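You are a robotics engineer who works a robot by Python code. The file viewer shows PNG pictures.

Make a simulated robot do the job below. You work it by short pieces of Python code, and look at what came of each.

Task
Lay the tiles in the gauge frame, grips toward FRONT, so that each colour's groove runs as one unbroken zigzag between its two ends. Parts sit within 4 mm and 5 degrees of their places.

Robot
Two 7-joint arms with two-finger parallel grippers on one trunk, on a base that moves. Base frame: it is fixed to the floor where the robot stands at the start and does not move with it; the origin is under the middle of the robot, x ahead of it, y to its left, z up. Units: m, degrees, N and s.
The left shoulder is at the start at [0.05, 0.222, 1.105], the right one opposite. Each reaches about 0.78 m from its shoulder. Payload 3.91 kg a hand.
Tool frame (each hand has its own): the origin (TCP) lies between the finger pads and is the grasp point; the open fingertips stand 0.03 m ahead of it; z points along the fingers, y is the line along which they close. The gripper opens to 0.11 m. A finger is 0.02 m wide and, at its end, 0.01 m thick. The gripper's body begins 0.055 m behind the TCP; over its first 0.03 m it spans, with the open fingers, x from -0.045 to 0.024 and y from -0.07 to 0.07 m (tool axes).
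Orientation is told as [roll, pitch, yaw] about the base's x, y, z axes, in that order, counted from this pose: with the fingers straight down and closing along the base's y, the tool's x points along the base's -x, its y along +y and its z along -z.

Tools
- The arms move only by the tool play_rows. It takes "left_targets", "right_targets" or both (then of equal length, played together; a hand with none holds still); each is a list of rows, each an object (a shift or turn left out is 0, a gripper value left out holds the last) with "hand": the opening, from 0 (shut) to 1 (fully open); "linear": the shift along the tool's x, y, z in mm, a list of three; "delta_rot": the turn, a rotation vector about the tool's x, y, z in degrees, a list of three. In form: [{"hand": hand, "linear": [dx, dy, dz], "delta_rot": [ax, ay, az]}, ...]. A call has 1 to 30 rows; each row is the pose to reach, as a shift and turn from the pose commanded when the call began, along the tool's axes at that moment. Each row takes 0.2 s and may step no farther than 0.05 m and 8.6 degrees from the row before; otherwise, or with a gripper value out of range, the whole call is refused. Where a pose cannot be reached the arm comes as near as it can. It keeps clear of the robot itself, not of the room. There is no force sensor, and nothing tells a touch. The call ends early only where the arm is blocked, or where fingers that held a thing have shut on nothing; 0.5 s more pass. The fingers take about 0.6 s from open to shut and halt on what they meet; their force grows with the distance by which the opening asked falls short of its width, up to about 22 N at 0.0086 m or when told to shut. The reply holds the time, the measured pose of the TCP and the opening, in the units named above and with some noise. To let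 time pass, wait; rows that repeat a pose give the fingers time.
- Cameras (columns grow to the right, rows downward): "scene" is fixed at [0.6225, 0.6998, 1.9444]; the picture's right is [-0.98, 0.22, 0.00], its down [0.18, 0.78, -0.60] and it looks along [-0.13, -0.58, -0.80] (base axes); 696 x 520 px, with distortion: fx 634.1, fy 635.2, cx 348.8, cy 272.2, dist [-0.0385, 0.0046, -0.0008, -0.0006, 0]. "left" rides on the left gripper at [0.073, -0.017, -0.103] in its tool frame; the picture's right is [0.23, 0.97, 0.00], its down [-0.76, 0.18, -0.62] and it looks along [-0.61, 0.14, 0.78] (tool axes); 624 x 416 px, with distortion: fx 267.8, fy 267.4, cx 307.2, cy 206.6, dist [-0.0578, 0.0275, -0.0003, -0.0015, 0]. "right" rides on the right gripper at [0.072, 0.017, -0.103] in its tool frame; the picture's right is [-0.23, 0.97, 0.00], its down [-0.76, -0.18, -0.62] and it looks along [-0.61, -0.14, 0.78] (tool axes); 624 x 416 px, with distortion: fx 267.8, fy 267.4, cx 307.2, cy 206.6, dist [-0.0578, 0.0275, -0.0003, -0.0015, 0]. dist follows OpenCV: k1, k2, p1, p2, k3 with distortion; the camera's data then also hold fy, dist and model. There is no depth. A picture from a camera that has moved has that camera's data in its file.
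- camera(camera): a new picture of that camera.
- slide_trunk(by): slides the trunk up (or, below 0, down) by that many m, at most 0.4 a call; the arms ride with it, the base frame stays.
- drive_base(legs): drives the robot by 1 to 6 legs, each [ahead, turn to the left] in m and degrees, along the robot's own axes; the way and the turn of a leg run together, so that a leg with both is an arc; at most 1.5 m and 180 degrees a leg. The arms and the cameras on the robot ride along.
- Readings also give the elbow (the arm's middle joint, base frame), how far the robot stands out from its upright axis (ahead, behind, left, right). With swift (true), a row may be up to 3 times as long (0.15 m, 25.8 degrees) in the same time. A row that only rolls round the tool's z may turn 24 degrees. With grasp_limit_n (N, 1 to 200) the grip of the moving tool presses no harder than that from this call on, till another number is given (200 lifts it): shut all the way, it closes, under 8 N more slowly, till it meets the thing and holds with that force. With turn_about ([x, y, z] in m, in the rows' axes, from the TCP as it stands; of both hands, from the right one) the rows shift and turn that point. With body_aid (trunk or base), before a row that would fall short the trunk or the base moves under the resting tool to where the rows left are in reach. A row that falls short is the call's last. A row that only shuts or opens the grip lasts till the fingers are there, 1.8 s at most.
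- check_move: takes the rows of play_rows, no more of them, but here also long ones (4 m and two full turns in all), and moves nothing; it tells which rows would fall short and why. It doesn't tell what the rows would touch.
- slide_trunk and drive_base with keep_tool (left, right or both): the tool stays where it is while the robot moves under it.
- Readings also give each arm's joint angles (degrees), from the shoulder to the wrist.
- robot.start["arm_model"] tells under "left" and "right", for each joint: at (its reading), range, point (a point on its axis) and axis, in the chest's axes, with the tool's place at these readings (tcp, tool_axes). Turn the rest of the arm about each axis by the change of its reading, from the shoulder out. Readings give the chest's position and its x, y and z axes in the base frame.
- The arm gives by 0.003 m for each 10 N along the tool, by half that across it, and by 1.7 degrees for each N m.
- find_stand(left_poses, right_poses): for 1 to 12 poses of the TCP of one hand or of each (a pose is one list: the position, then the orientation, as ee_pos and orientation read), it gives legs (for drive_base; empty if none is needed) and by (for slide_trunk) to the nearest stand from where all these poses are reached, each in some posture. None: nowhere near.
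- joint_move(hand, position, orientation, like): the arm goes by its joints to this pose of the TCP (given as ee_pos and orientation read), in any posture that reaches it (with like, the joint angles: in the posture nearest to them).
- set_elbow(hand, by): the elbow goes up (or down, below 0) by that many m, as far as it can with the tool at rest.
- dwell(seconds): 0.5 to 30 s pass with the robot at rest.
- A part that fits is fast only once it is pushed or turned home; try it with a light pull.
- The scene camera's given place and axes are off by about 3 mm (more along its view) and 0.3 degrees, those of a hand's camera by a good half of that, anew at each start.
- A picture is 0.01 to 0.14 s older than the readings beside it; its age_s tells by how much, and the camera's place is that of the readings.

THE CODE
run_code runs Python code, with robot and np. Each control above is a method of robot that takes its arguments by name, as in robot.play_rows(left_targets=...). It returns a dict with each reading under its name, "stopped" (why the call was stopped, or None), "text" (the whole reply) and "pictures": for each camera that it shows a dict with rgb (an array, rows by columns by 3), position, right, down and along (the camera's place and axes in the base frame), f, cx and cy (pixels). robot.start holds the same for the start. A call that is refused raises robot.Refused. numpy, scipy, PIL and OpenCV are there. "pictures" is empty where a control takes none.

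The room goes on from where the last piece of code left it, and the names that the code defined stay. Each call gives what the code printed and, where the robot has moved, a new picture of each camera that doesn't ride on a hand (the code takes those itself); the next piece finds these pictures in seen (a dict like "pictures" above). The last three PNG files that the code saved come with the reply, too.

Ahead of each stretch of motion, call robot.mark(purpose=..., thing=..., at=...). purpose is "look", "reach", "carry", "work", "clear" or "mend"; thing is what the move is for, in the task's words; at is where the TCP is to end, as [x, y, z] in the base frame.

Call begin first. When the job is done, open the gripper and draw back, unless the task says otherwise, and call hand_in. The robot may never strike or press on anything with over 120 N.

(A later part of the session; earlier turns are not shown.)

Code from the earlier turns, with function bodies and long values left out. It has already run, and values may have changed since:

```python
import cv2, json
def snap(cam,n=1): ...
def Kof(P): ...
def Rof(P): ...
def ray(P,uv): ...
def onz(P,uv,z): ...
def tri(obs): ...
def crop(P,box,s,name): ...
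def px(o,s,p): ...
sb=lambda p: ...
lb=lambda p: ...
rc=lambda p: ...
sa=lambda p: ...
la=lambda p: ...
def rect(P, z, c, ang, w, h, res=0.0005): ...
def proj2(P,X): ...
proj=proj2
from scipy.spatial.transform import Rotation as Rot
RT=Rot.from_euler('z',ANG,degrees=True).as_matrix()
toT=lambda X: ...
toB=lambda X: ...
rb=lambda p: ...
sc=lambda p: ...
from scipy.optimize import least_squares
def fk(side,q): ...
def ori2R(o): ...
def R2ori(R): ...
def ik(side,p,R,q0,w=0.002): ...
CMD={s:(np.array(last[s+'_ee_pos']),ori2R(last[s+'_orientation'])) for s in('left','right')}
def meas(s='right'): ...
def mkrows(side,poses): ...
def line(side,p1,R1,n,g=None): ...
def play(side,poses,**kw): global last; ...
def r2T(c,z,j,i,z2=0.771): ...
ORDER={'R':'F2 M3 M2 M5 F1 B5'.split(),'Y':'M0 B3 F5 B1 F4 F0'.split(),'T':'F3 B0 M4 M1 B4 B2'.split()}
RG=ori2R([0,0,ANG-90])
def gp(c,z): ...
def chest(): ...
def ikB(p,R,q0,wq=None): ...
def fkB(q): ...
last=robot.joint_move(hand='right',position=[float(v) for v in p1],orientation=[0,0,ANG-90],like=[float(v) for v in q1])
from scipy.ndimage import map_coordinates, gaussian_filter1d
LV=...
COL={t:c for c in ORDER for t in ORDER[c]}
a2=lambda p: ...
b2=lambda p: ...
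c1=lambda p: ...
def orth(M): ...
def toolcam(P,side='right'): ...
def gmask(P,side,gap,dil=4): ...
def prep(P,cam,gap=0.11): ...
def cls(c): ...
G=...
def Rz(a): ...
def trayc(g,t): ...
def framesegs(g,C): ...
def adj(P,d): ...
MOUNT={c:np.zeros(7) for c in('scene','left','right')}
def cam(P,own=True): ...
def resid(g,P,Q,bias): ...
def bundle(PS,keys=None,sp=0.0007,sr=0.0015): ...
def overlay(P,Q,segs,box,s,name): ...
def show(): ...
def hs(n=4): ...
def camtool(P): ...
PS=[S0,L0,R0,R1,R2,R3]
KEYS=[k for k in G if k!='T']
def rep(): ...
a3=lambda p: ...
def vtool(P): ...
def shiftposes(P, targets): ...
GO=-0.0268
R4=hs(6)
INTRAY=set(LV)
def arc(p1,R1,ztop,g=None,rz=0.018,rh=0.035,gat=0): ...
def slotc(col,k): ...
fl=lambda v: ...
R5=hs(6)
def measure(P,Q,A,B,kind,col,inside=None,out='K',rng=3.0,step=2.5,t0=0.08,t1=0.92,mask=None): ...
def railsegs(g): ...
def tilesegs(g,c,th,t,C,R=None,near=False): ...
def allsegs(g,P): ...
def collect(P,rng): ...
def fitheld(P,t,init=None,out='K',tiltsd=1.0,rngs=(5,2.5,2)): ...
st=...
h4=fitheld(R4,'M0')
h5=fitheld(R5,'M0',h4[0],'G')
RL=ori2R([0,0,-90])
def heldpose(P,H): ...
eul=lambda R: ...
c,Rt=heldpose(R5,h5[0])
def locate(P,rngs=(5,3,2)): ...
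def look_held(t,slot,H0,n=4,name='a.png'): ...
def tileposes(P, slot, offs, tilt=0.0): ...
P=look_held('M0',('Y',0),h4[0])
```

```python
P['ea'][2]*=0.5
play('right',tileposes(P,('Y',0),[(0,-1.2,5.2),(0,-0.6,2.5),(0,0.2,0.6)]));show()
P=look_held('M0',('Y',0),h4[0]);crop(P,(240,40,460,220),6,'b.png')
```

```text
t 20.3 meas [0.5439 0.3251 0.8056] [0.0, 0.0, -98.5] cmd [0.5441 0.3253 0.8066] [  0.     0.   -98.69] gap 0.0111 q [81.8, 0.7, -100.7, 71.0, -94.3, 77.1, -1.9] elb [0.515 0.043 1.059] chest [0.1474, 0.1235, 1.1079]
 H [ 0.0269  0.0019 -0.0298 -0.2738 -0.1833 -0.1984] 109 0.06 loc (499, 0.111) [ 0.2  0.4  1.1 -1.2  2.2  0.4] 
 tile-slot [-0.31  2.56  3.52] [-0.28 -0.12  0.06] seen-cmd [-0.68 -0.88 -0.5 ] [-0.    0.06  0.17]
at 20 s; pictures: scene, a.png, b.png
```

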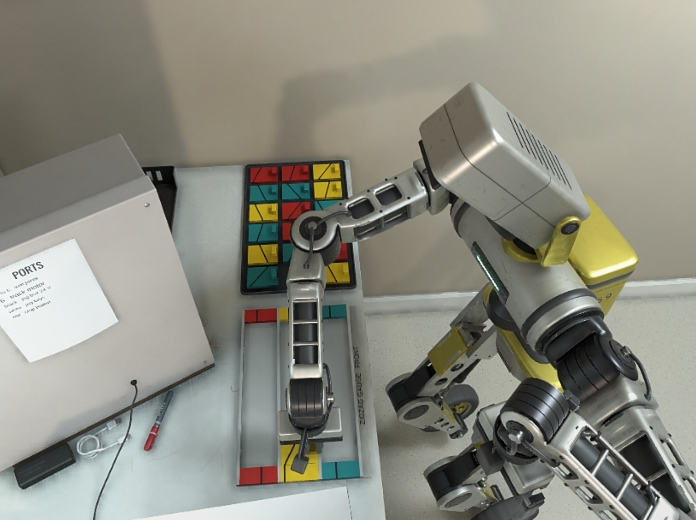

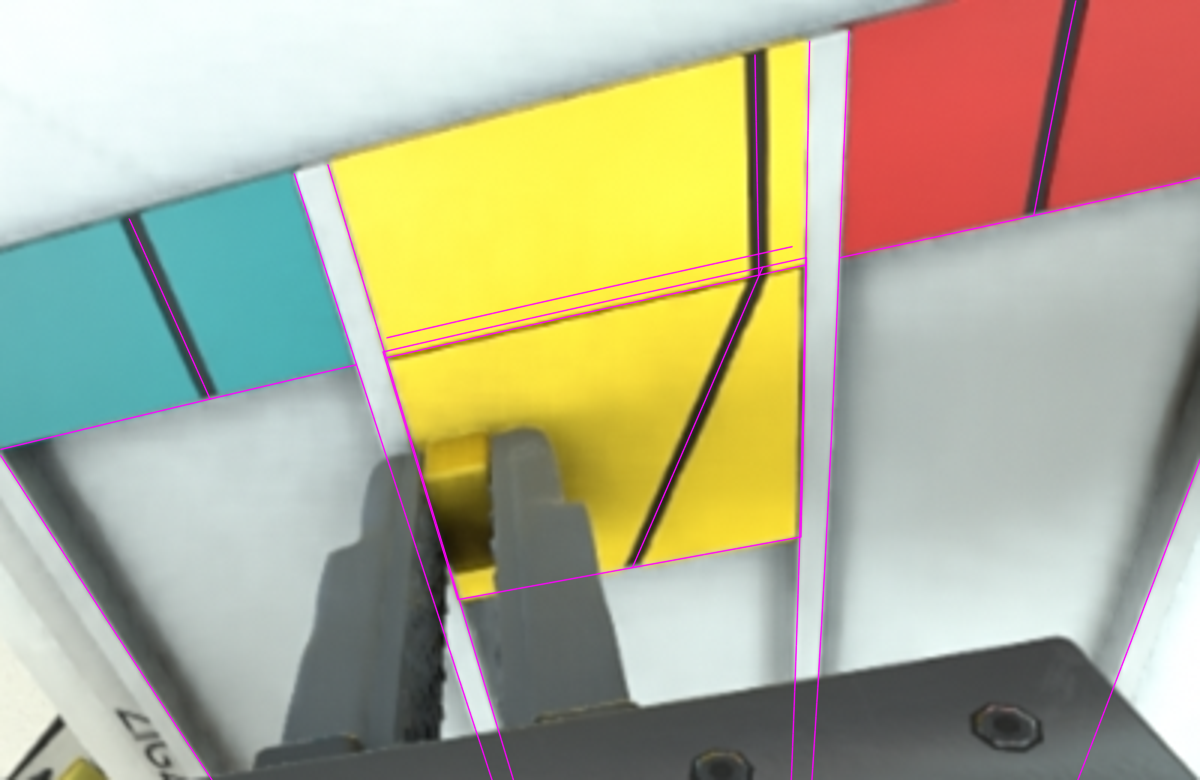

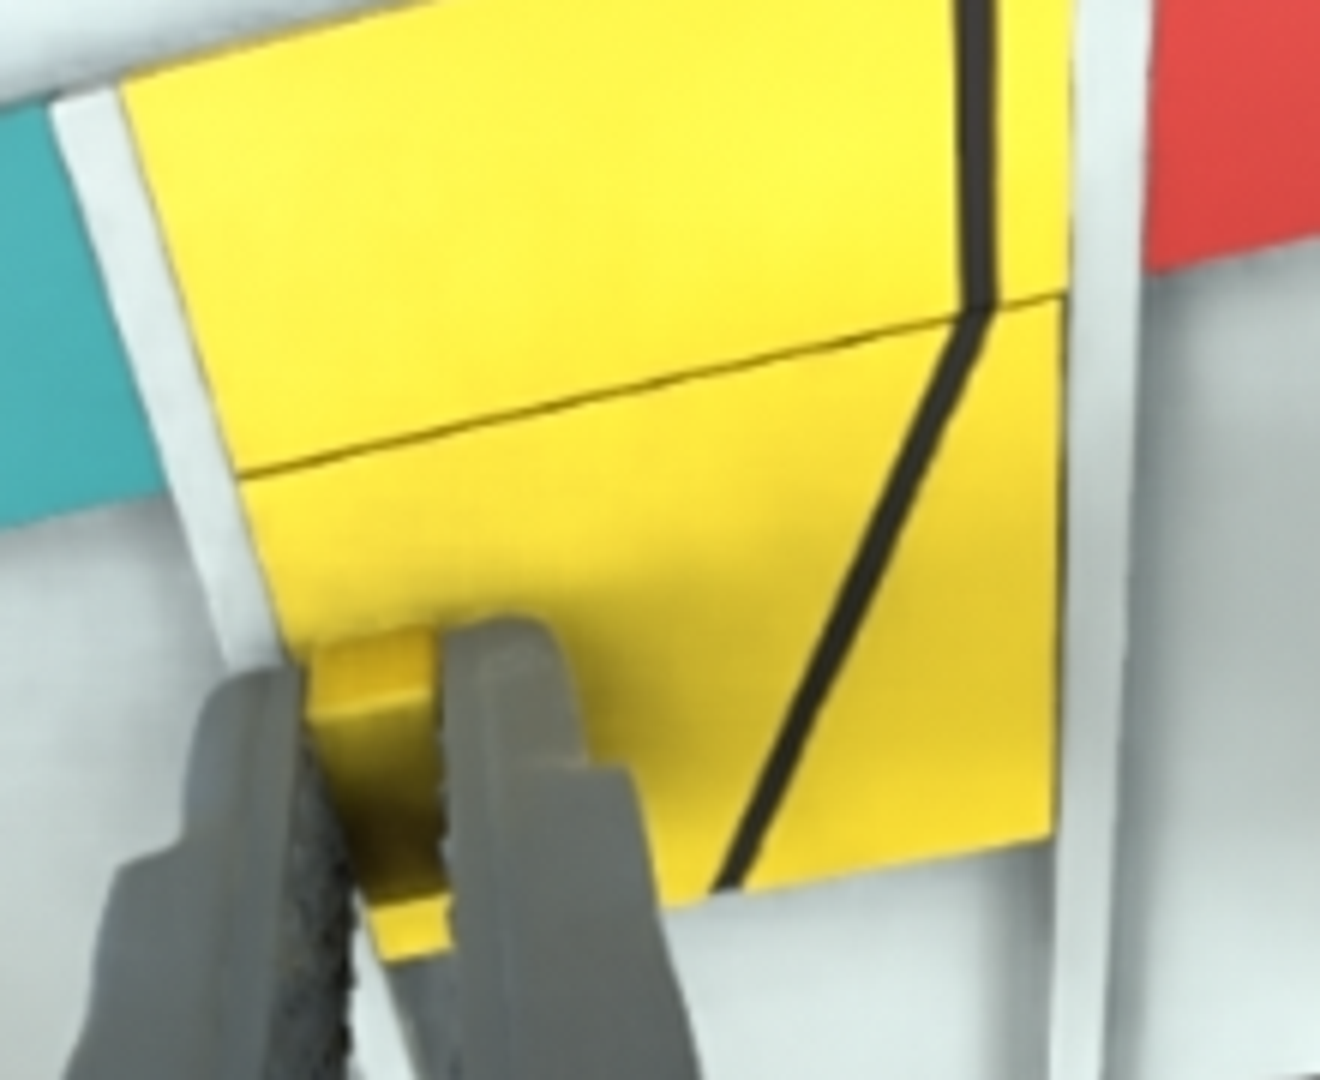

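```python
Pin=P
robot.mark(purpose='clear',thing='yellow tile',at=fl(CMD['right'][0]))
play('right',[(*CMD['right'],0.24)]);show()
P=hs(6);P['tiles']=set();P['mask2']=P['mask']|Pin['mask2'];print(locate(P));print(vtool(P)[0],vtool(Pin)[0])
c,Rt=heldpose(Pin,np.array([0.0269,-0.0007,-0.0328,0.5881,-0.0245,-0.0481]));print((c-slotc('Y',0))*1000)
for PP in(Pin,P):
  for k,(A,B,kind,ins) in tilesegs(G,c,0,'M0',toT(P['position']),Rt).items():
    m=measure(PP,cam(PP),A,B,kind,'Y',ins,'G',3)
    if m is not None: print(k,len(m),np.median(((proj(cam(PP),toB(A+(B-A)*m[:,:1]))-m[:,1:3])*m[:,3:5]).sum(1)))
crop(P,(240,40,460,220),6,'b.png');Prel=P
```

```text
t 20.9 meas [0.5439 0.3252 0.8056] [0.0, 0.0, -98.5] cmd [0.5441 0.3253 0.8066] [  0.     0.   -98.69] gap 0.0261 q [81.8, 0.6, -100.7, 70.9, -94.3, 77.1, -1.9] elb [0.515 0.043 1.059] chest [0.1474, 0.1235, 1.1079]
(492, 0.095, array([ 0.1546,  0.2273,  1.0614, -1.4266,  2.2935,  0.3793]))
[0.5434 0.3246 0.806 ] [0.5434 0.3244 0.8061]
[-0.2591 -0.0628  0.5292]
g 40 0.017101744618008605
b 35 -1.766602179001348
f 7 -0.9417092874445407
r 17 0.0653255283821291
g 29 -0.31511556023295306
b 35 -1.6637422367581953
f 33 -0.7006530798780429
r 19 0.36078965663289936
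at 21 s; pictures: scene, b.png
```

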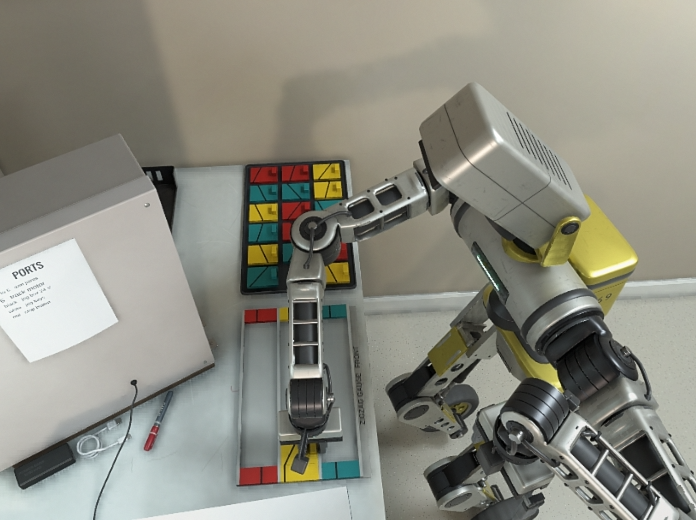

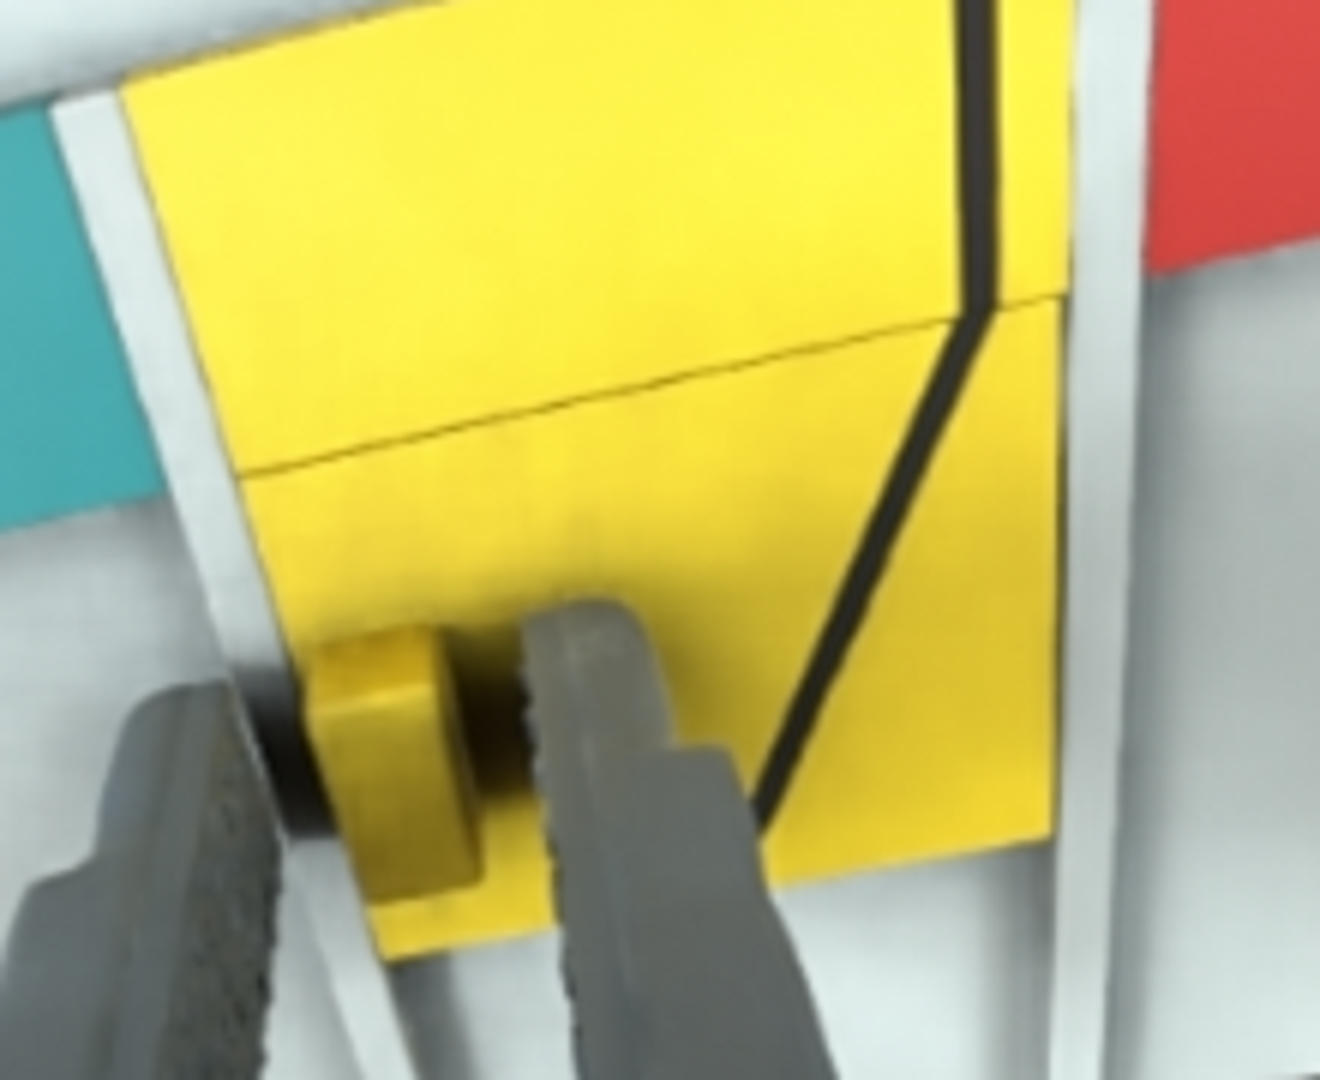

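```python
PLACED={};SLOT={t:(c,k) for c in ORDER for k,t in enumerate(ORDER[c])}
def allsegs(g,P):
    C=toT(P['position']);o=framesegs(g,C);pl=P.get('placed',{})
    if C[2]<1.0 and C[1]>0.05:
        busy={'W%s%d'%SLOT[t] for t in pl}
        o.update({k:v for k,v in railsegs(g).items() if k[0] not in busy})
    for t,(c,th) in pl.items():
        s=tilesegs(g,c,th,t,C);col,k=SLOT[t];o['P'+t,'g']=s['g']
        if k==0: o.pop(('E'+col+'0','i'),None)
        if k==5: o.pop(('E'+col+'1','i'),None)
        if k<5 and ORDER[col][k+1] not in pl and 'r' in s:
            A,B,kd,ins=s['r'];o['P'+t,'r']=(A+(B-A)*0.05,B,kd,ins)
    for t in P.get('tiles',LV):
        for k,v in tilesegs(g,trayc(g,t),g['tth'],t,C).items(): o[t,k]=v
    return o
def collect(P,rng):
    Q=cam(P);P['obs']={}
    for k,(A,B,kind,ins) in allsegs(G,P).items():
        E=k[0][0];col='G' if E=='W' else k[0][1] if E=='E' else COL[k[0][-2:]]
        m=measure(P,Q,A,B,kind,col,ins,'G' if E in'EWP' else 'S' if k[1]=='ls' else 'K',rng,mask=P.get('mask2'))
        if m is not None: P['obs'][k]=m
def fitplaced(P,t,c0,th0):
    Q=cam(P);C=toT(Q['position']);x0=np.array([c0[0],c0[1],th0]);x=x0.copy()
    S=lambda x:tilesegs(G,np.array([x[0],x[1],G['fz']]),x[2],t,C)
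    for rng in(3,2):
        obs={}
        for k in('g','r') if SLOT[t][1]<5 else('g',):
            A,B,kind,ins=S(x)[k];m=measure(P,Q,A,B,kind,COL[t],ins,'G',rng,step=1.5,t0=.04,t1=.96)
            if m is not None: obs[k]=m
        def f(x):
            s=S(x);return np.concatenate([((proj(Q,toB(s[k][0]+(s[k][1]-s[k][0])*m[:,:1]))-m[:,1:3])*m[:,3:5]).sum(1)+MOUNT['right'][6]*m[:,5] for k,m in obs.items()]+[0.5*(x-x0)/[.0004,.0004,.4]])
        r=least_squares(f,x,loss='soft_l1',f_scale=.4,x_scale=[.001,.001,1]);x=r.x
    PLACED[t]=(np.array([x[0],x[1],G['fz']]),x[2])
    print(' placed',t,SLOT[t],((PLACED[t][0]-slotc(*SLOT[t]))*1000).round(2),round(x[2]-G['fth'],2),len(r.fun),np.median(abs(r.fun)).round(2))
fitplaced(Prel,'M0',c,eul(Rt)[2])
NAME={'Y':'yellow tile','R':'red tile','T':'teal tile'}
LOG=[]
def look_tray(n=4):
    P=hs(n);P['tiles']=set(INTRAY);st=locate(P);p,R=vtool(P)
    e=(p-toT(P['cmd'][0]))*1000;ea=eul(R@P['cmd'][1].T@RT);LOG.append((p,e,ea))
    print(' loc',st[:2],st[2].round(1),'seen',p,'seen-cmd',e.round(2),ea.round(2));return P
t='B3';tp=trayc(G,t)+[GO,0.0005,0.0325]
robot.mark(purpose='reach',thing='yellow tile',at=fl(toB(tp)))
play('right',arc(toB(tp+[0.002,0,0.005]),RG,0.838));show()
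P=look_tray();print((vtool(P)[0]-tp)*1000);overlay(P,cam(P),allsegs(G,P).values(),(150,0,550,260),3,'a.png')
```

```text
placed M0 ('Y', 0) [-0.19  0.04  0.  ] 0.14 52 0.04
t 25.0 meas [ 0.6189 -0.2956  0.8093] [0.0, 0.0, -98.5] cmd [ 0.6187 -0.2954  0.8083] [  0.    0.  -98.7] gap 0.0261 q [83.0, 88.6, -103.4, 84.0, -87.9, 69.8, -78.4] elb [ 0.353 -0.334  1.099] chest [0.1474, 0.122, 1.1065]
 loc (747, 0.085) [-0.5 -0.1  0.5  1.1 -0.1  0.3] seen [ 0.6169 -0.2952  0.8086] seen-cmd [-1.78  0.2   0.25] [0.15 0.08 0.21]
[0.2198 0.199  5.25  ]
at 25 s; pictures: scene, a.png
```

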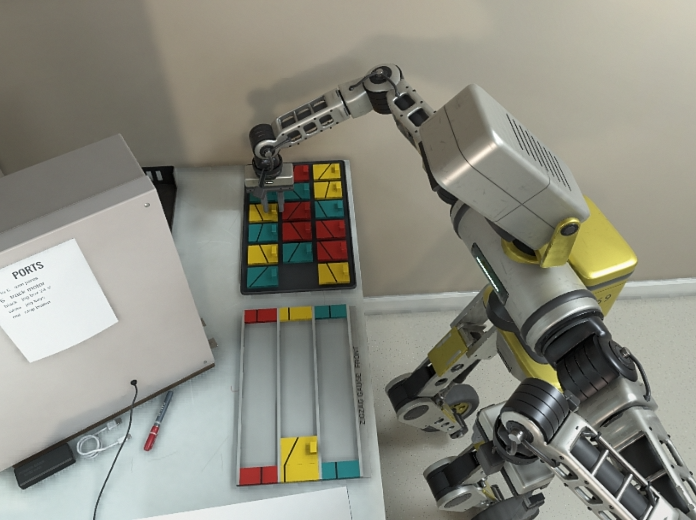

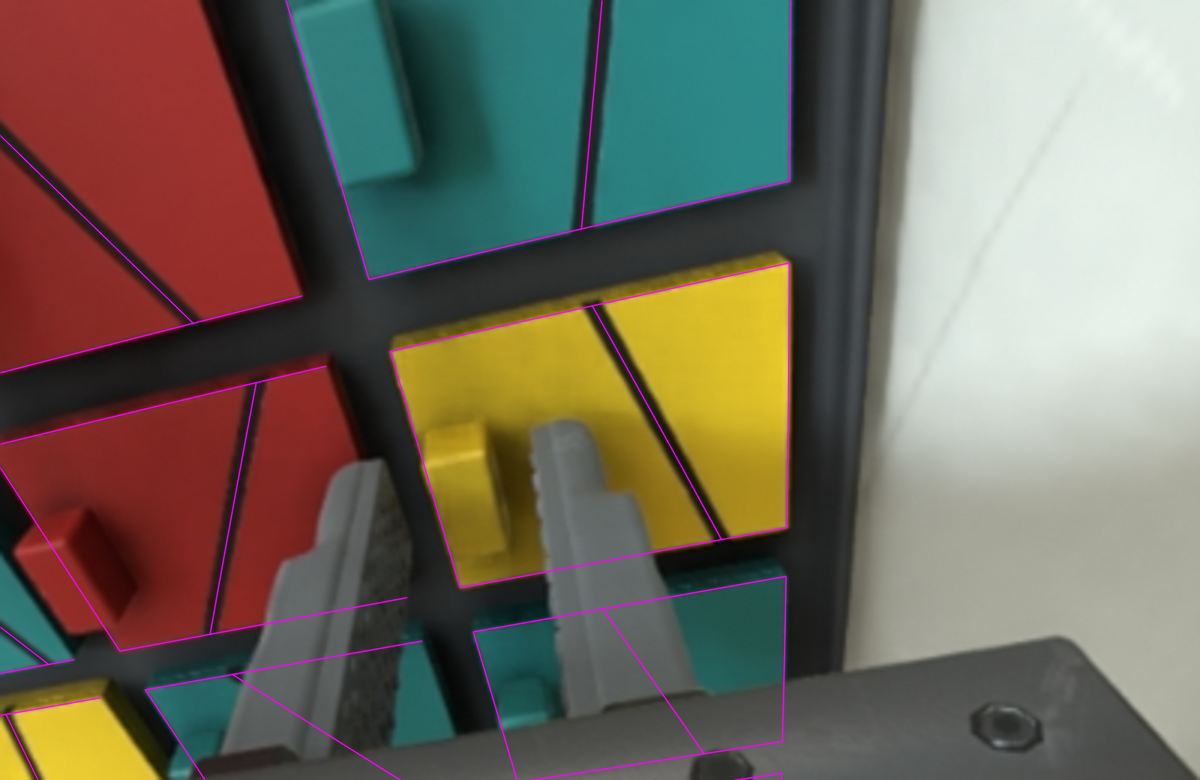

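```python
PS.append(P)
def look_held(t,H0,n=4,name='a.png',fit=True):
    slot=SLOT[t];P=hs(n);P['tiles']=set();P['placed']=dict(PLACED);h=fitheld(P,t,H0,'G',rngs=(4,2,2));P['H']=h[0] if fit else H0;st=locate(P)
    c,Rt=heldpose(P,P['H']);P['c']=c;P['Rt']=Rt;P['e']=Rz(-G['fth'])@(c-slotc(*slot))*1000;P['ea']=eul(Rt)-[0,0,G['fth']]
    p,R=vtool(P);P['sc']=(p-toT(P['cmd'][0]))*1000;P['sca']=eul(R@P['cmd'][1].T@RT);LOG.append((p,P['sc'],P['sca']))
    chk={}
    for k,(A,B,kind,ins) in tilesegs(G,c,0,t,toT(P['position']),Rt).items():
        if k in 'gr':
            m=measure(P,cam(P),A,B,kind,COL[t],ins,'G',4)
            chk[k]=9 if m is None else round(float(np.median(abs(((proj(cam(P),toB(A+(B-A)*m[:,:1]))-m[:,1:3])*m[:,3:5]).sum(1)))),2)
    P['chk']=chk;P['st']=st
    print(' H',(P['H']*[1e3,1e3,1e3,1,1,1]).round(2),chk,'loc',st[:2],st[2].round(1),'\n   tile-slot',P['e'].round(2),P['ea'].round(2),'seen-cmd',P['sc'].round(2),P['sca'].round(2))
    overlay(P,cam(P),list(allsegs(G,P).values())+list(tilesegs(G,c,0,t,toT(P['position']),Rt,True).values()) if fit else [],(150,0,550,260),3 if fit else 2,name)
    return P
def grip(t,pre=[],init=None):
    play('right',pre+[(*(pre[-1][:2] if pre else CMD['right']),0)]);INTRAY.discard(t)
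    assert 0.009<last['right_finger_gap']<0.013,last['right_finger_gap']
    P=hs(4);h=fitheld(P,t,init);print(' gripped',t,last['right_finger_gap'],(h[0]*[1e3,1e3,1e3,1,1,1]).round(2),h[1],round(h[2],2));return h[0]
OFF=np.array([-0.5,-0.6,-0.5]);OFFA=np.array([0,0.05,0.1])
def carry(t,H,dy=-1.8,dz=9.0,off=None):
    off=OFF if off is None else np.array(off)
    Hr=Rot.from_euler('xyz',[H[3] if abs(H[3])>2 else 0,0,H[5]],degrees=True).as_matrix()
    M=Rz(G['fth'])@Hr.T;tp=slotc(*SLOT[t])-M@H[:3]
    robot.mark(purpose='carry',thing=NAME[COL[t]],at=fl(toB(tp)))
    Rc=RT@Rot.from_euler('xyz',-OFFA,degrees=True).as_matrix()@M@RL
    play('right',arc(toB(tp+(np.array([0,dy,dz])-off)/1000),Rc,0.848));show()
    return look_held(t,H)
p,R=CMD['right']
H=grip('B3',[(p+[0,0,-0.0053],R,None)])
P=carry('B3',H)
```

```text
gripped B3 0.0108 [ 26.99  -0.51 -33.75  -0.03  -0.08   0.03] {'g': 40, 'b': 40, 'f': 10, 'ls': 38, 'r': 19} 0.06
t 30.0 meas [0.5444 0.2674 0.8157] [-0.1, 0.0, -99.0] cmd [0.5439 0.269  0.816 ] [  0.05   0.   -98.92] gap 0.0108 q [84.7, 12.4, -102.0, 86.2, -94.3, 76.6, 1.9] elb [ 0.531 -0.014  1.074] chest [0.1476, 0.1232, 1.1045]
 H [ 26.97  -0.46 -33.72   0.17   0.06   0.02] {'g': 0.06, 'r': 0.06} loc (373, 0.087) [ 0.7 -0.1  0.7  0.5 -0.2  1.6] 
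   tile-slot [ 0.06 -3.64  8.32] [ 0.19  0.13 -0.21] seen-cmd [-0.39 -2.42 -1.17] [ 0.02  0.12 -0.09]
at 30 s; pictures: scene, a.png
```

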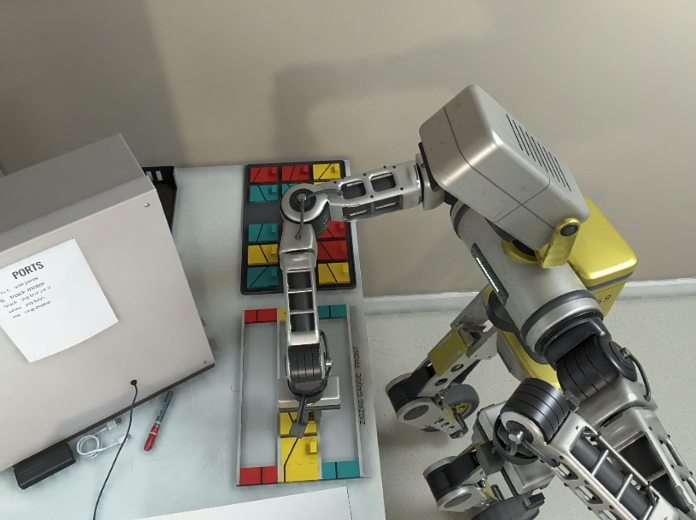

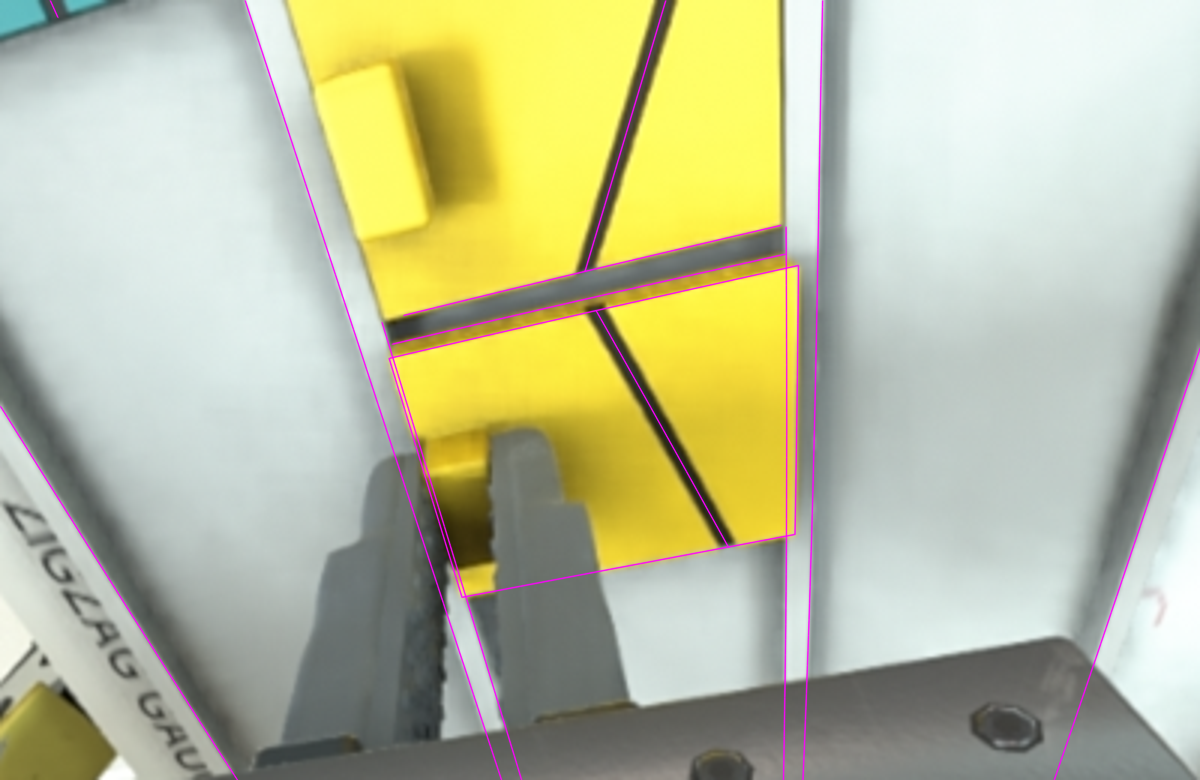

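```python
PS.append(P);H=P['H'];t='B3'
P['ea'][2]*=0.3
play('right',tileposes(P,SLOT[t],[(0.25,-1.6,7.5)]))
P=look_held(t,H)
```

```text
H [ 26.98  -0.49 -33.79   0.19   0.01   0.03] {'g': 0.06, 'r': 0.07} loc (340, 0.092) [-0.3  0.2  0.9 -2.2 -0.8 -1. ] 
   tile-slot [ 0.12 -0.79  7.96] [ 0.2   0.12 -0.16] seen-cmd [-0.5  -1.56 -0.63] [ 0.01  0.16 -0.12]
at 30 s; pictures: scene, a.png
```

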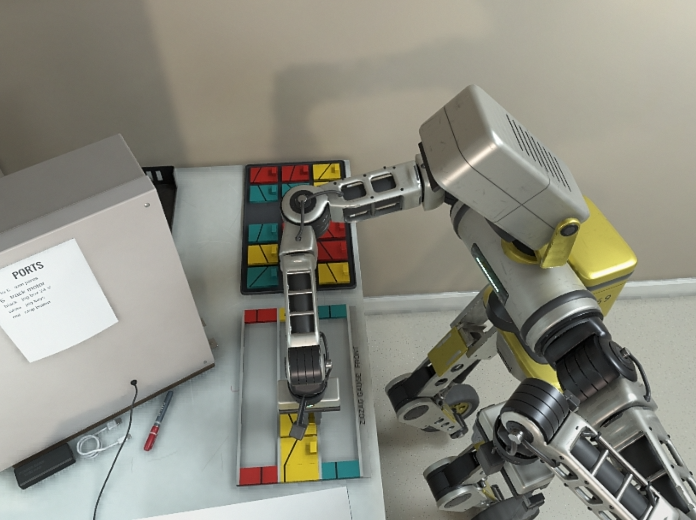

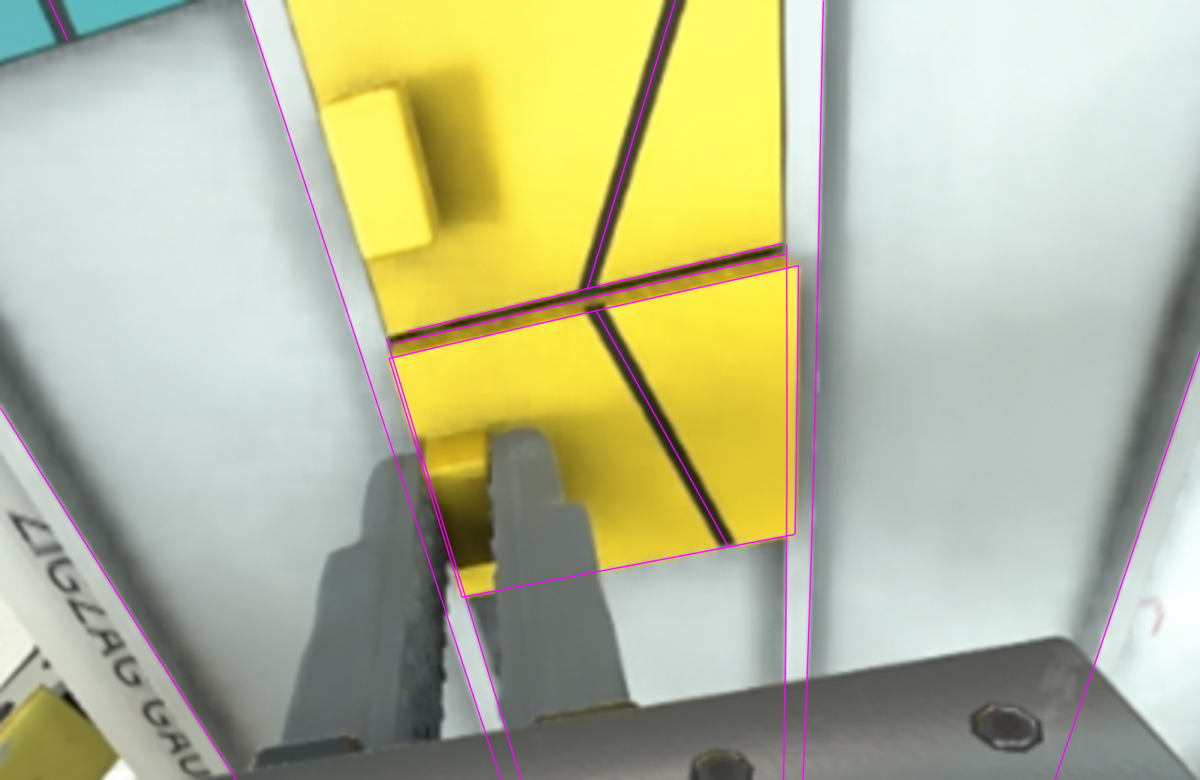

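```python
def lower(t,P,yf=None,y0=None):
    k=SLOT[t][1];yf=0.4*k+0.1 if yf is None else yf
    y0=min(P['e'][1],yf-1.0) if y0 is None else y0
    P['ea'][2]*=0.6;H=P['H']
    play('right',tileposes(P,SLOT[t],[(0,y0,6.2),(0,(2*y0+yf)/3,3.2),(0,yf,0.4)]))
    return look_held(t,H,name='b.png',fit=False)
def release(t,Pin):
    assert Pin['e'][2]<1.8 and Pin['chk']['g']<0.8,'not seated'
    robot.mark(purpose='clear',thing=NAME[COL[t]],at=fl(CMD['right'][0]))
    play('right',[(*CMD['right'],0.24)])
    P=hs(4);P['tiles']=set();P['placed']=dict(PLACED);P['mask2']=P['mask']|Pin['mask2'];st=locate(P)
    print(' rel',st[:2],((vtool(P)[0]-vtool(Pin)[0])*1000).round(2))
    fitplaced(P,t,Pin['c'],eul(Pin['Rt'])[2]);crop(P,(200,0,500,240),3,'b.png');return P
Pin=lower(t,P);Prel=release(t,Pin)
```

```text
H [ 26.98  -0.49 -33.79   0.19   0.01   0.03] {'g': 0.06, 'r': 0.09} loc (360, 0.11) [ 0.8  0.7  0.1 -2.1  0.2 -0.9] 
   tile-slot [0.17 0.55 0.66] [ 0.19  0.11 -0.2 ] seen-cmd [-0.33 -1.44 -0.37] [-0.    0.16 -0.26]
 rel (354, 0.118) [-0.    0.1  -0.44]
 placed B3 ('Y', 1) [0.16 0.55 0.  ] -0.17 61 0.03
at 32 s; pictures: scene, b.png
```

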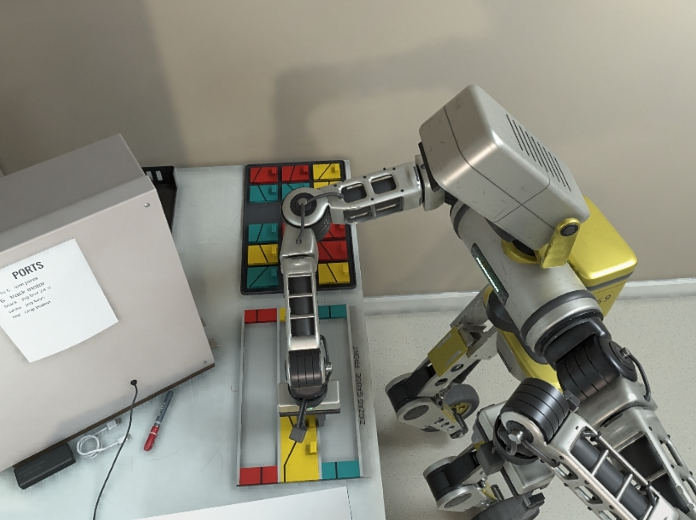

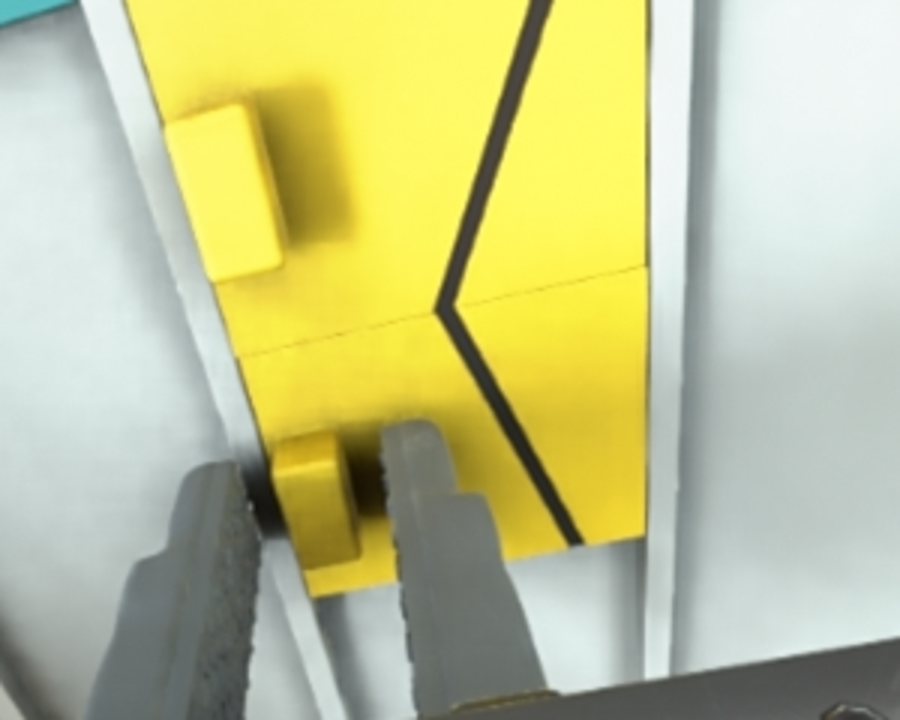

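```python
TOFF=np.array([-1.6,0.2,0.5])
Rx=lambda a:Rot.from_euler('x',a,degrees=True).as_matrix()
def reach(t):
    lean=8 if t[1]=='5' else 0;M=Rx(-lean)
    o=np.array([-0.027,0.004,0.0339]) if lean else np.array([-0.027,0.0005,0.0327])
    tp=trayc(G,t)+o
    ps=arc(toB(tp-TOFF/1000),RT@Rz(G['tth']-0.15)@M@RL,0.838)
    c=robot.check_move(right_targets=mkrows('right',ps))['text'];assert 'every row' in c,c
    robot.mark(purpose='reach',thing=NAME[COL[t]],at=fl(toB(tp)))
    play('right',ps);show()
    P=look_tray();P['e']=(vtool(P)[0]-tp)*1000;print(' off grasp',P['e'].round(2));P['H0']=np.r_[-M.T@o,lean,0,0]
    overlay(P,cam(P),allsegs(G,P).values(),(150,0,550,260),2,'c.png');return P
t='F5';P=reach(t)
```

```text
t 36.5 meas [ 0.4542 -0.4249  0.8034] [-0.2, -8.0, -99.0] cmd [ 0.4543 -0.4246  0.8042] [  0.    -8.   -98.92] gap 0.0255 q [92.9, 120.1, -112.7, 96.0, -102.2, 69.7, -93.3] elb [ 0.19  -0.349  1.096] chest [0.147, 0.122, 1.1064]
 loc (461, 0.083) [-0.1  0.6 -0.1 -0.3 -1.   0.8] seen [ 0.4533 -0.4246  0.8039] seen-cmd [-0.95 -0.   -0.31] [ 0.02  0.23 -0.06]
 off grasp [ 0.65 -0.2  -0.81]
at 37 s; pictures: scene, c.png
```

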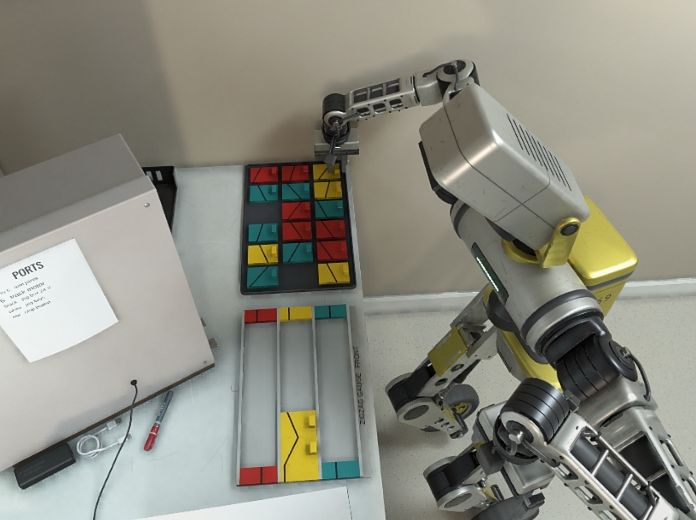

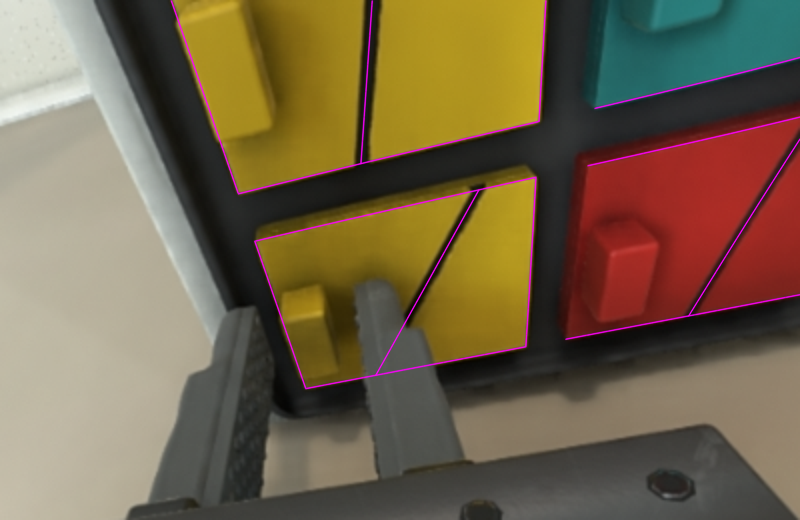

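```python
PS.append(P)
OFF=np.array([-0.45,-1.2,-0.6]);OFFA=np.array([0,0.12,-0.1])
def carry(t,H,dy=None,dz=8.8,off=None):
    off=OFF if off is None else np.array(off);k=SLOT[t][1]
    dy=0.4*k-1.6 if dy is None else dy
    Hr=Rot.from_euler('xyz',[H[3] if abs(H[3])>2 else 0,0,H[5]],degrees=True).as_matrix()
    M=Rz(G['fth'])@Hr.T;tp=slotc(*SLOT[t])-M@H[:3]
    Rc=RT@Rot.from_euler('xyz',-OFFA,degrees=True).as_matrix()@M@RL
    ps=arc(toB(tp+(np.array([0,dy,dz])-off)/1000),Rc,0.848)
    c=robot.check_move(right_targets=mkrows('right',ps))['text'];assert 'every row' in c,c
    robot.mark(purpose='carry',thing=NAME[COL[t]],at=fl(toB(tp)))
    play('right',ps);show()
    return look_held(t,H)
H=grip(t,init=P['H0']);P=carry(t,H)
```

```text
gripped F5 0.0109 [ 26.9    0.66 -33.06   7.84  -0.32   0.11] {'g': 26, 'b': 40, 'f': 10, 'ls': 38, 'r': 20} 0.07
t 41.4 meas [0.5452 0.2198 0.8163] [-0.1, -8.0, -99.1] cmd [0.5439 0.2198 0.815 ] [  0.14  -7.84 -98.81] gap 0.0109 q [84.2, 16.2, -102.5, 90.3, -95.4, 83.9, 2.3] elb [ 0.533 -0.034  1.074] chest [0.1465, 0.1236, 1.1097]
 H [ 26.95   0.69 -33.15   8.02  -0.16   0.19] {'g': 0.07, 'r': 0.07} loc (350, 0.08) [ 1.2  0.4  0.1 -0.9  0.1  0.3] 
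   tile-slot [ 0.02 -0.07 10.27] [ 0.13 -0.06 -0.02] seen-cmd [-0.42 -0.41  1.01] [-0.04  0.21 -0.22]
at 41 s; pictures: scene, a.png
```

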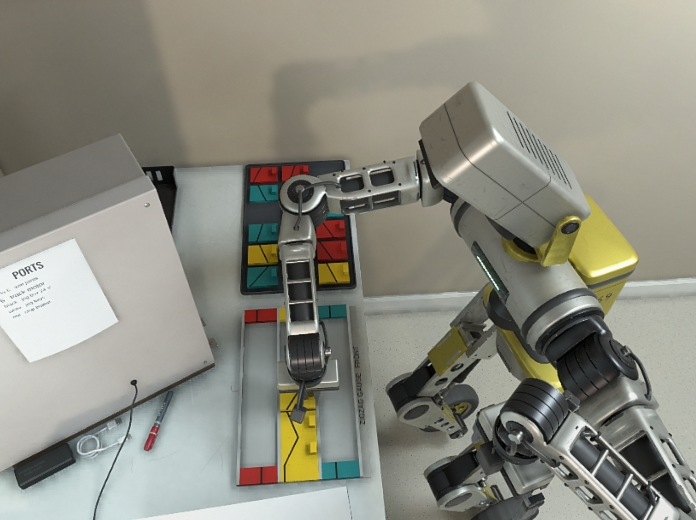

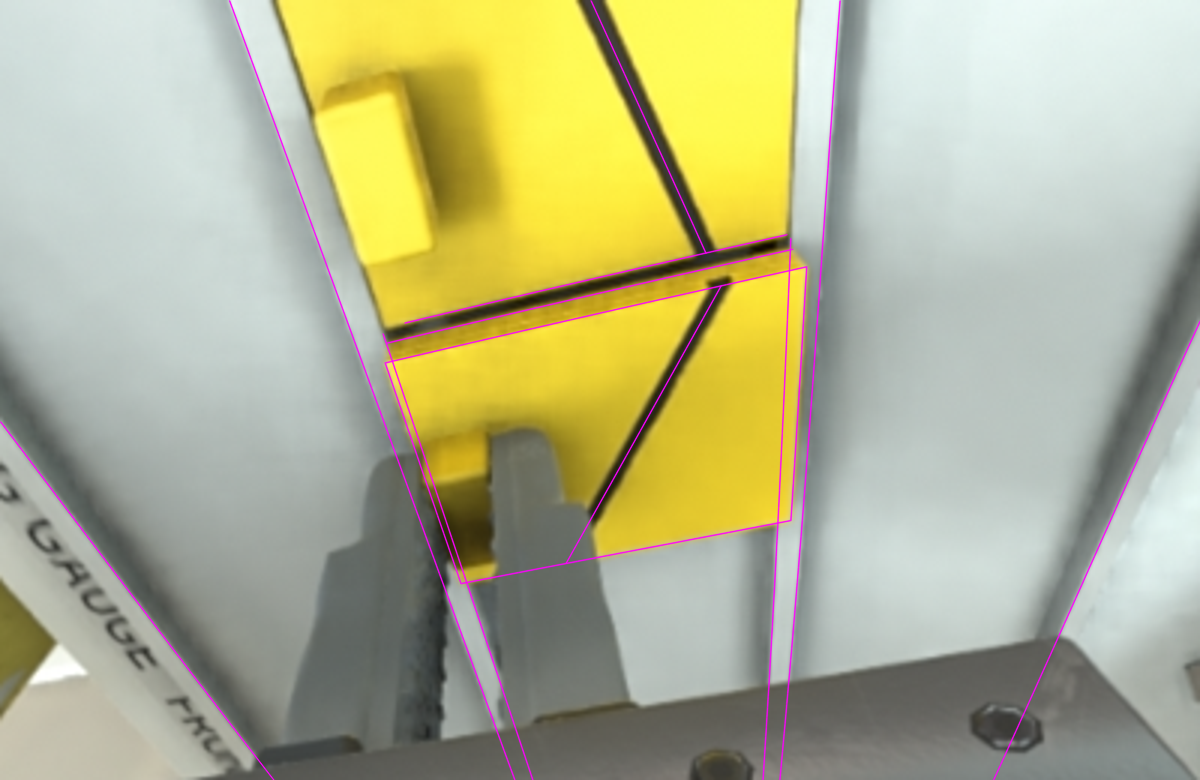

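```python
def lower(t,P,yf=None,y0=None,bl=(0.35,0.3,0.4)):
    k=SLOT[t][1];yf=0.4*k+0.05 if yf is None else yf
    y0=yf-1.6 if y0 is None else y0
    P['ea'][2]*=0.6;H=P['H'];b=(P['sc']-OFF)*bl
    offs=[(0,y0,7.3),(0,y0,5.0),(0,(y0+yf)/2,2.5),(0,yf,0.4)]
    if P['e'][2]<8.2 and abs(P['e'][0])<0.3 and P['e'][1]<y0+0.7: offs=[(0,y0,6.2),(0,(2*y0+yf)/3,3.2),(0,yf,0.4)]
    play('right',tileposes(P,SLOT[t],[np.array(o)+b for o in offs]))
    return look_held(t,H,name='b.png',fit=False)
PS.append(P)
Pin=lower(t,P);Prel=release(t,Pin)
```

```text
H [ 26.95   0.69 -33.15   8.02  -0.16   0.19] {'g': 0.06, 'r': 0.05} loc (340, 0.11) [ 0.4  0.5  0.6 -0.3 -1.1  0.5] 
   tile-slot [-0.25  1.5   0.2 ] [ 0.09 -0.06  0.03] seen-cmd [-0.68  0.01  0.17] [-0.09  0.22 -0.18]
 rel (337, 0.114) [-0.02  0.21 -0.04]
 placed F5 ('Y', 2) [-0.18  1.54  0.  ] 0.03 45 0.06
at 43 s; pictures: scene, b.png
```

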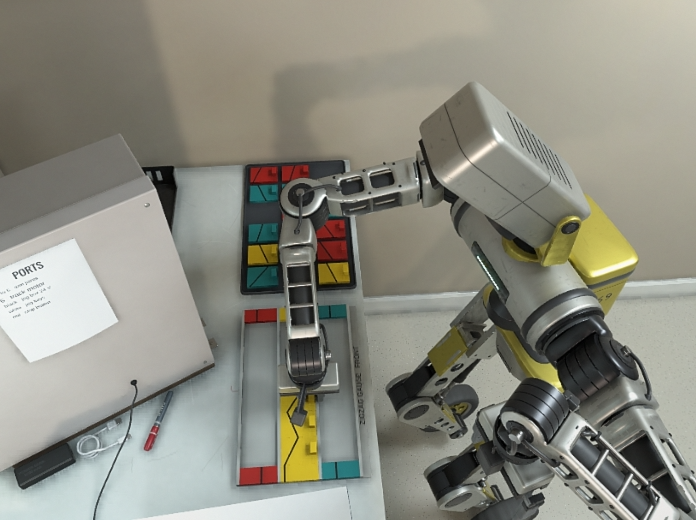

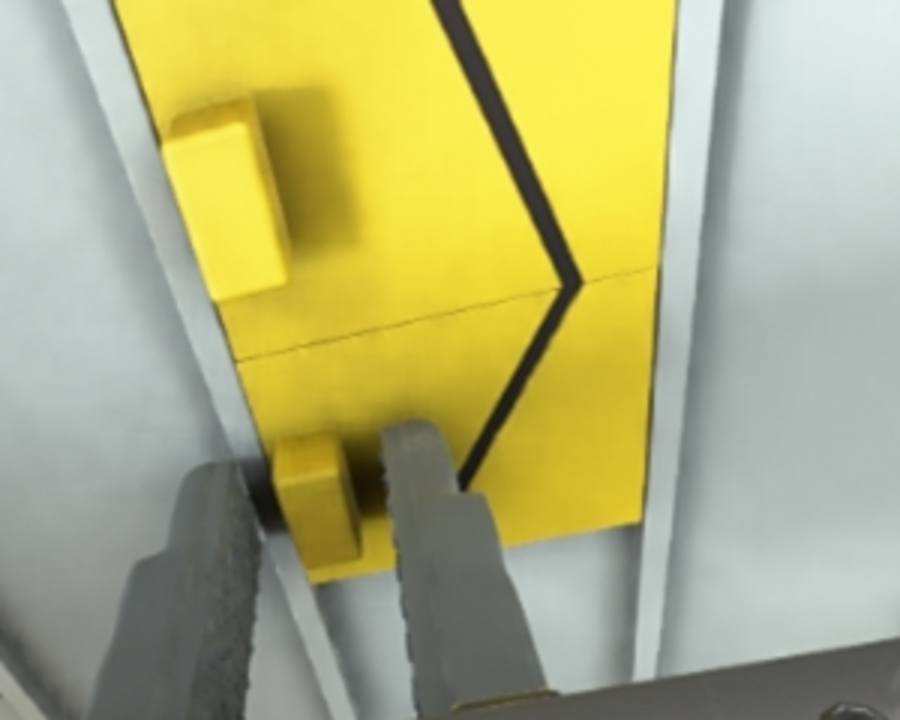

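```python
def ynb(t):
    col,k=SLOT[t]
    return -0.35 if k==0 else (Rz(-G['fth'])@(PLACED[ORDER[col][k-1]][0]-slotc(col,k-1)))[1]*1000
def fetch(t,dy=None):
    P=reach(t);assert abs(P['e'][0])<2.5 and abs(P['e'][1])<3 and -2<P['e'][2]<3,'off grasp'
    PS.append(P);H=grip(t,init=P['H0']);return carry(t,H,dy=ynb(t)-1.3 if dy is None else dy)
TOFF=np.array([-1.4,0.1,0.3]);OFF=np.array([-0.5,-0.9,-0.2])
t='B1';P=fetch(t)
```

```text
t 46.6 meas [ 0.6169 -0.1632  0.8038] [-0.1, 0.0, -99.0] cmd [ 0.618  -0.1628  0.8032] [  0.     0.   -98.92] gap 0.026 q [83.9, 79.6, -104.8, 99.2, -94.5, 69.7, -52.5] elb [ 0.394 -0.312  1.096] chest [0.1478, 0.1225, 1.1089]
 loc (614, 0.096) [-0.1  0.8 -0.6  3.2 -0.6 -0.2] seen [ 0.616  -0.1638  0.8036] seen-cmd [-2.05 -0.96  0.34] [ 0.18  0.16 -0.09]
 off grasp [-0.65 -1.06  0.04]
 gripped B1 0.0107 [ 26.97   0.57 -32.7   -0.1    0.01   0.21] {'g': 40, 'b': 40, 'f': 10, 'ls': 38, 'r': 19} 0.05
t 50.2 meas [0.5441 0.1627 0.815 ] [-0.2, 0.0, -99.0] cmd [0.5438 0.162  0.8145] [  0.12   0.   -98.89] gap 0.0107 q [83.5, 32.6, -102.2, 104.9, -99.4, 76.3, 1.1] elb [ 0.528 -0.118  1.075] chest [0.1472, 0.1226, 1.1097]
 H [ 26.98   0.61 -32.66   0.     0.1    0.15] {'g': 0.07, 'r': 0.18} loc (331, 0.101) [ 0.2  0.5 -0.6  2.3 -1.1 -1.4] 
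   tile-slot [0.05 0.57 9.43] [ 0.15  0.26 -0.13] seen-cmd [-0.36 -0.66  0.47] [ 0.15  0.29 -0.17]
at 50 s; pictures: scene, c.png, a.png
```

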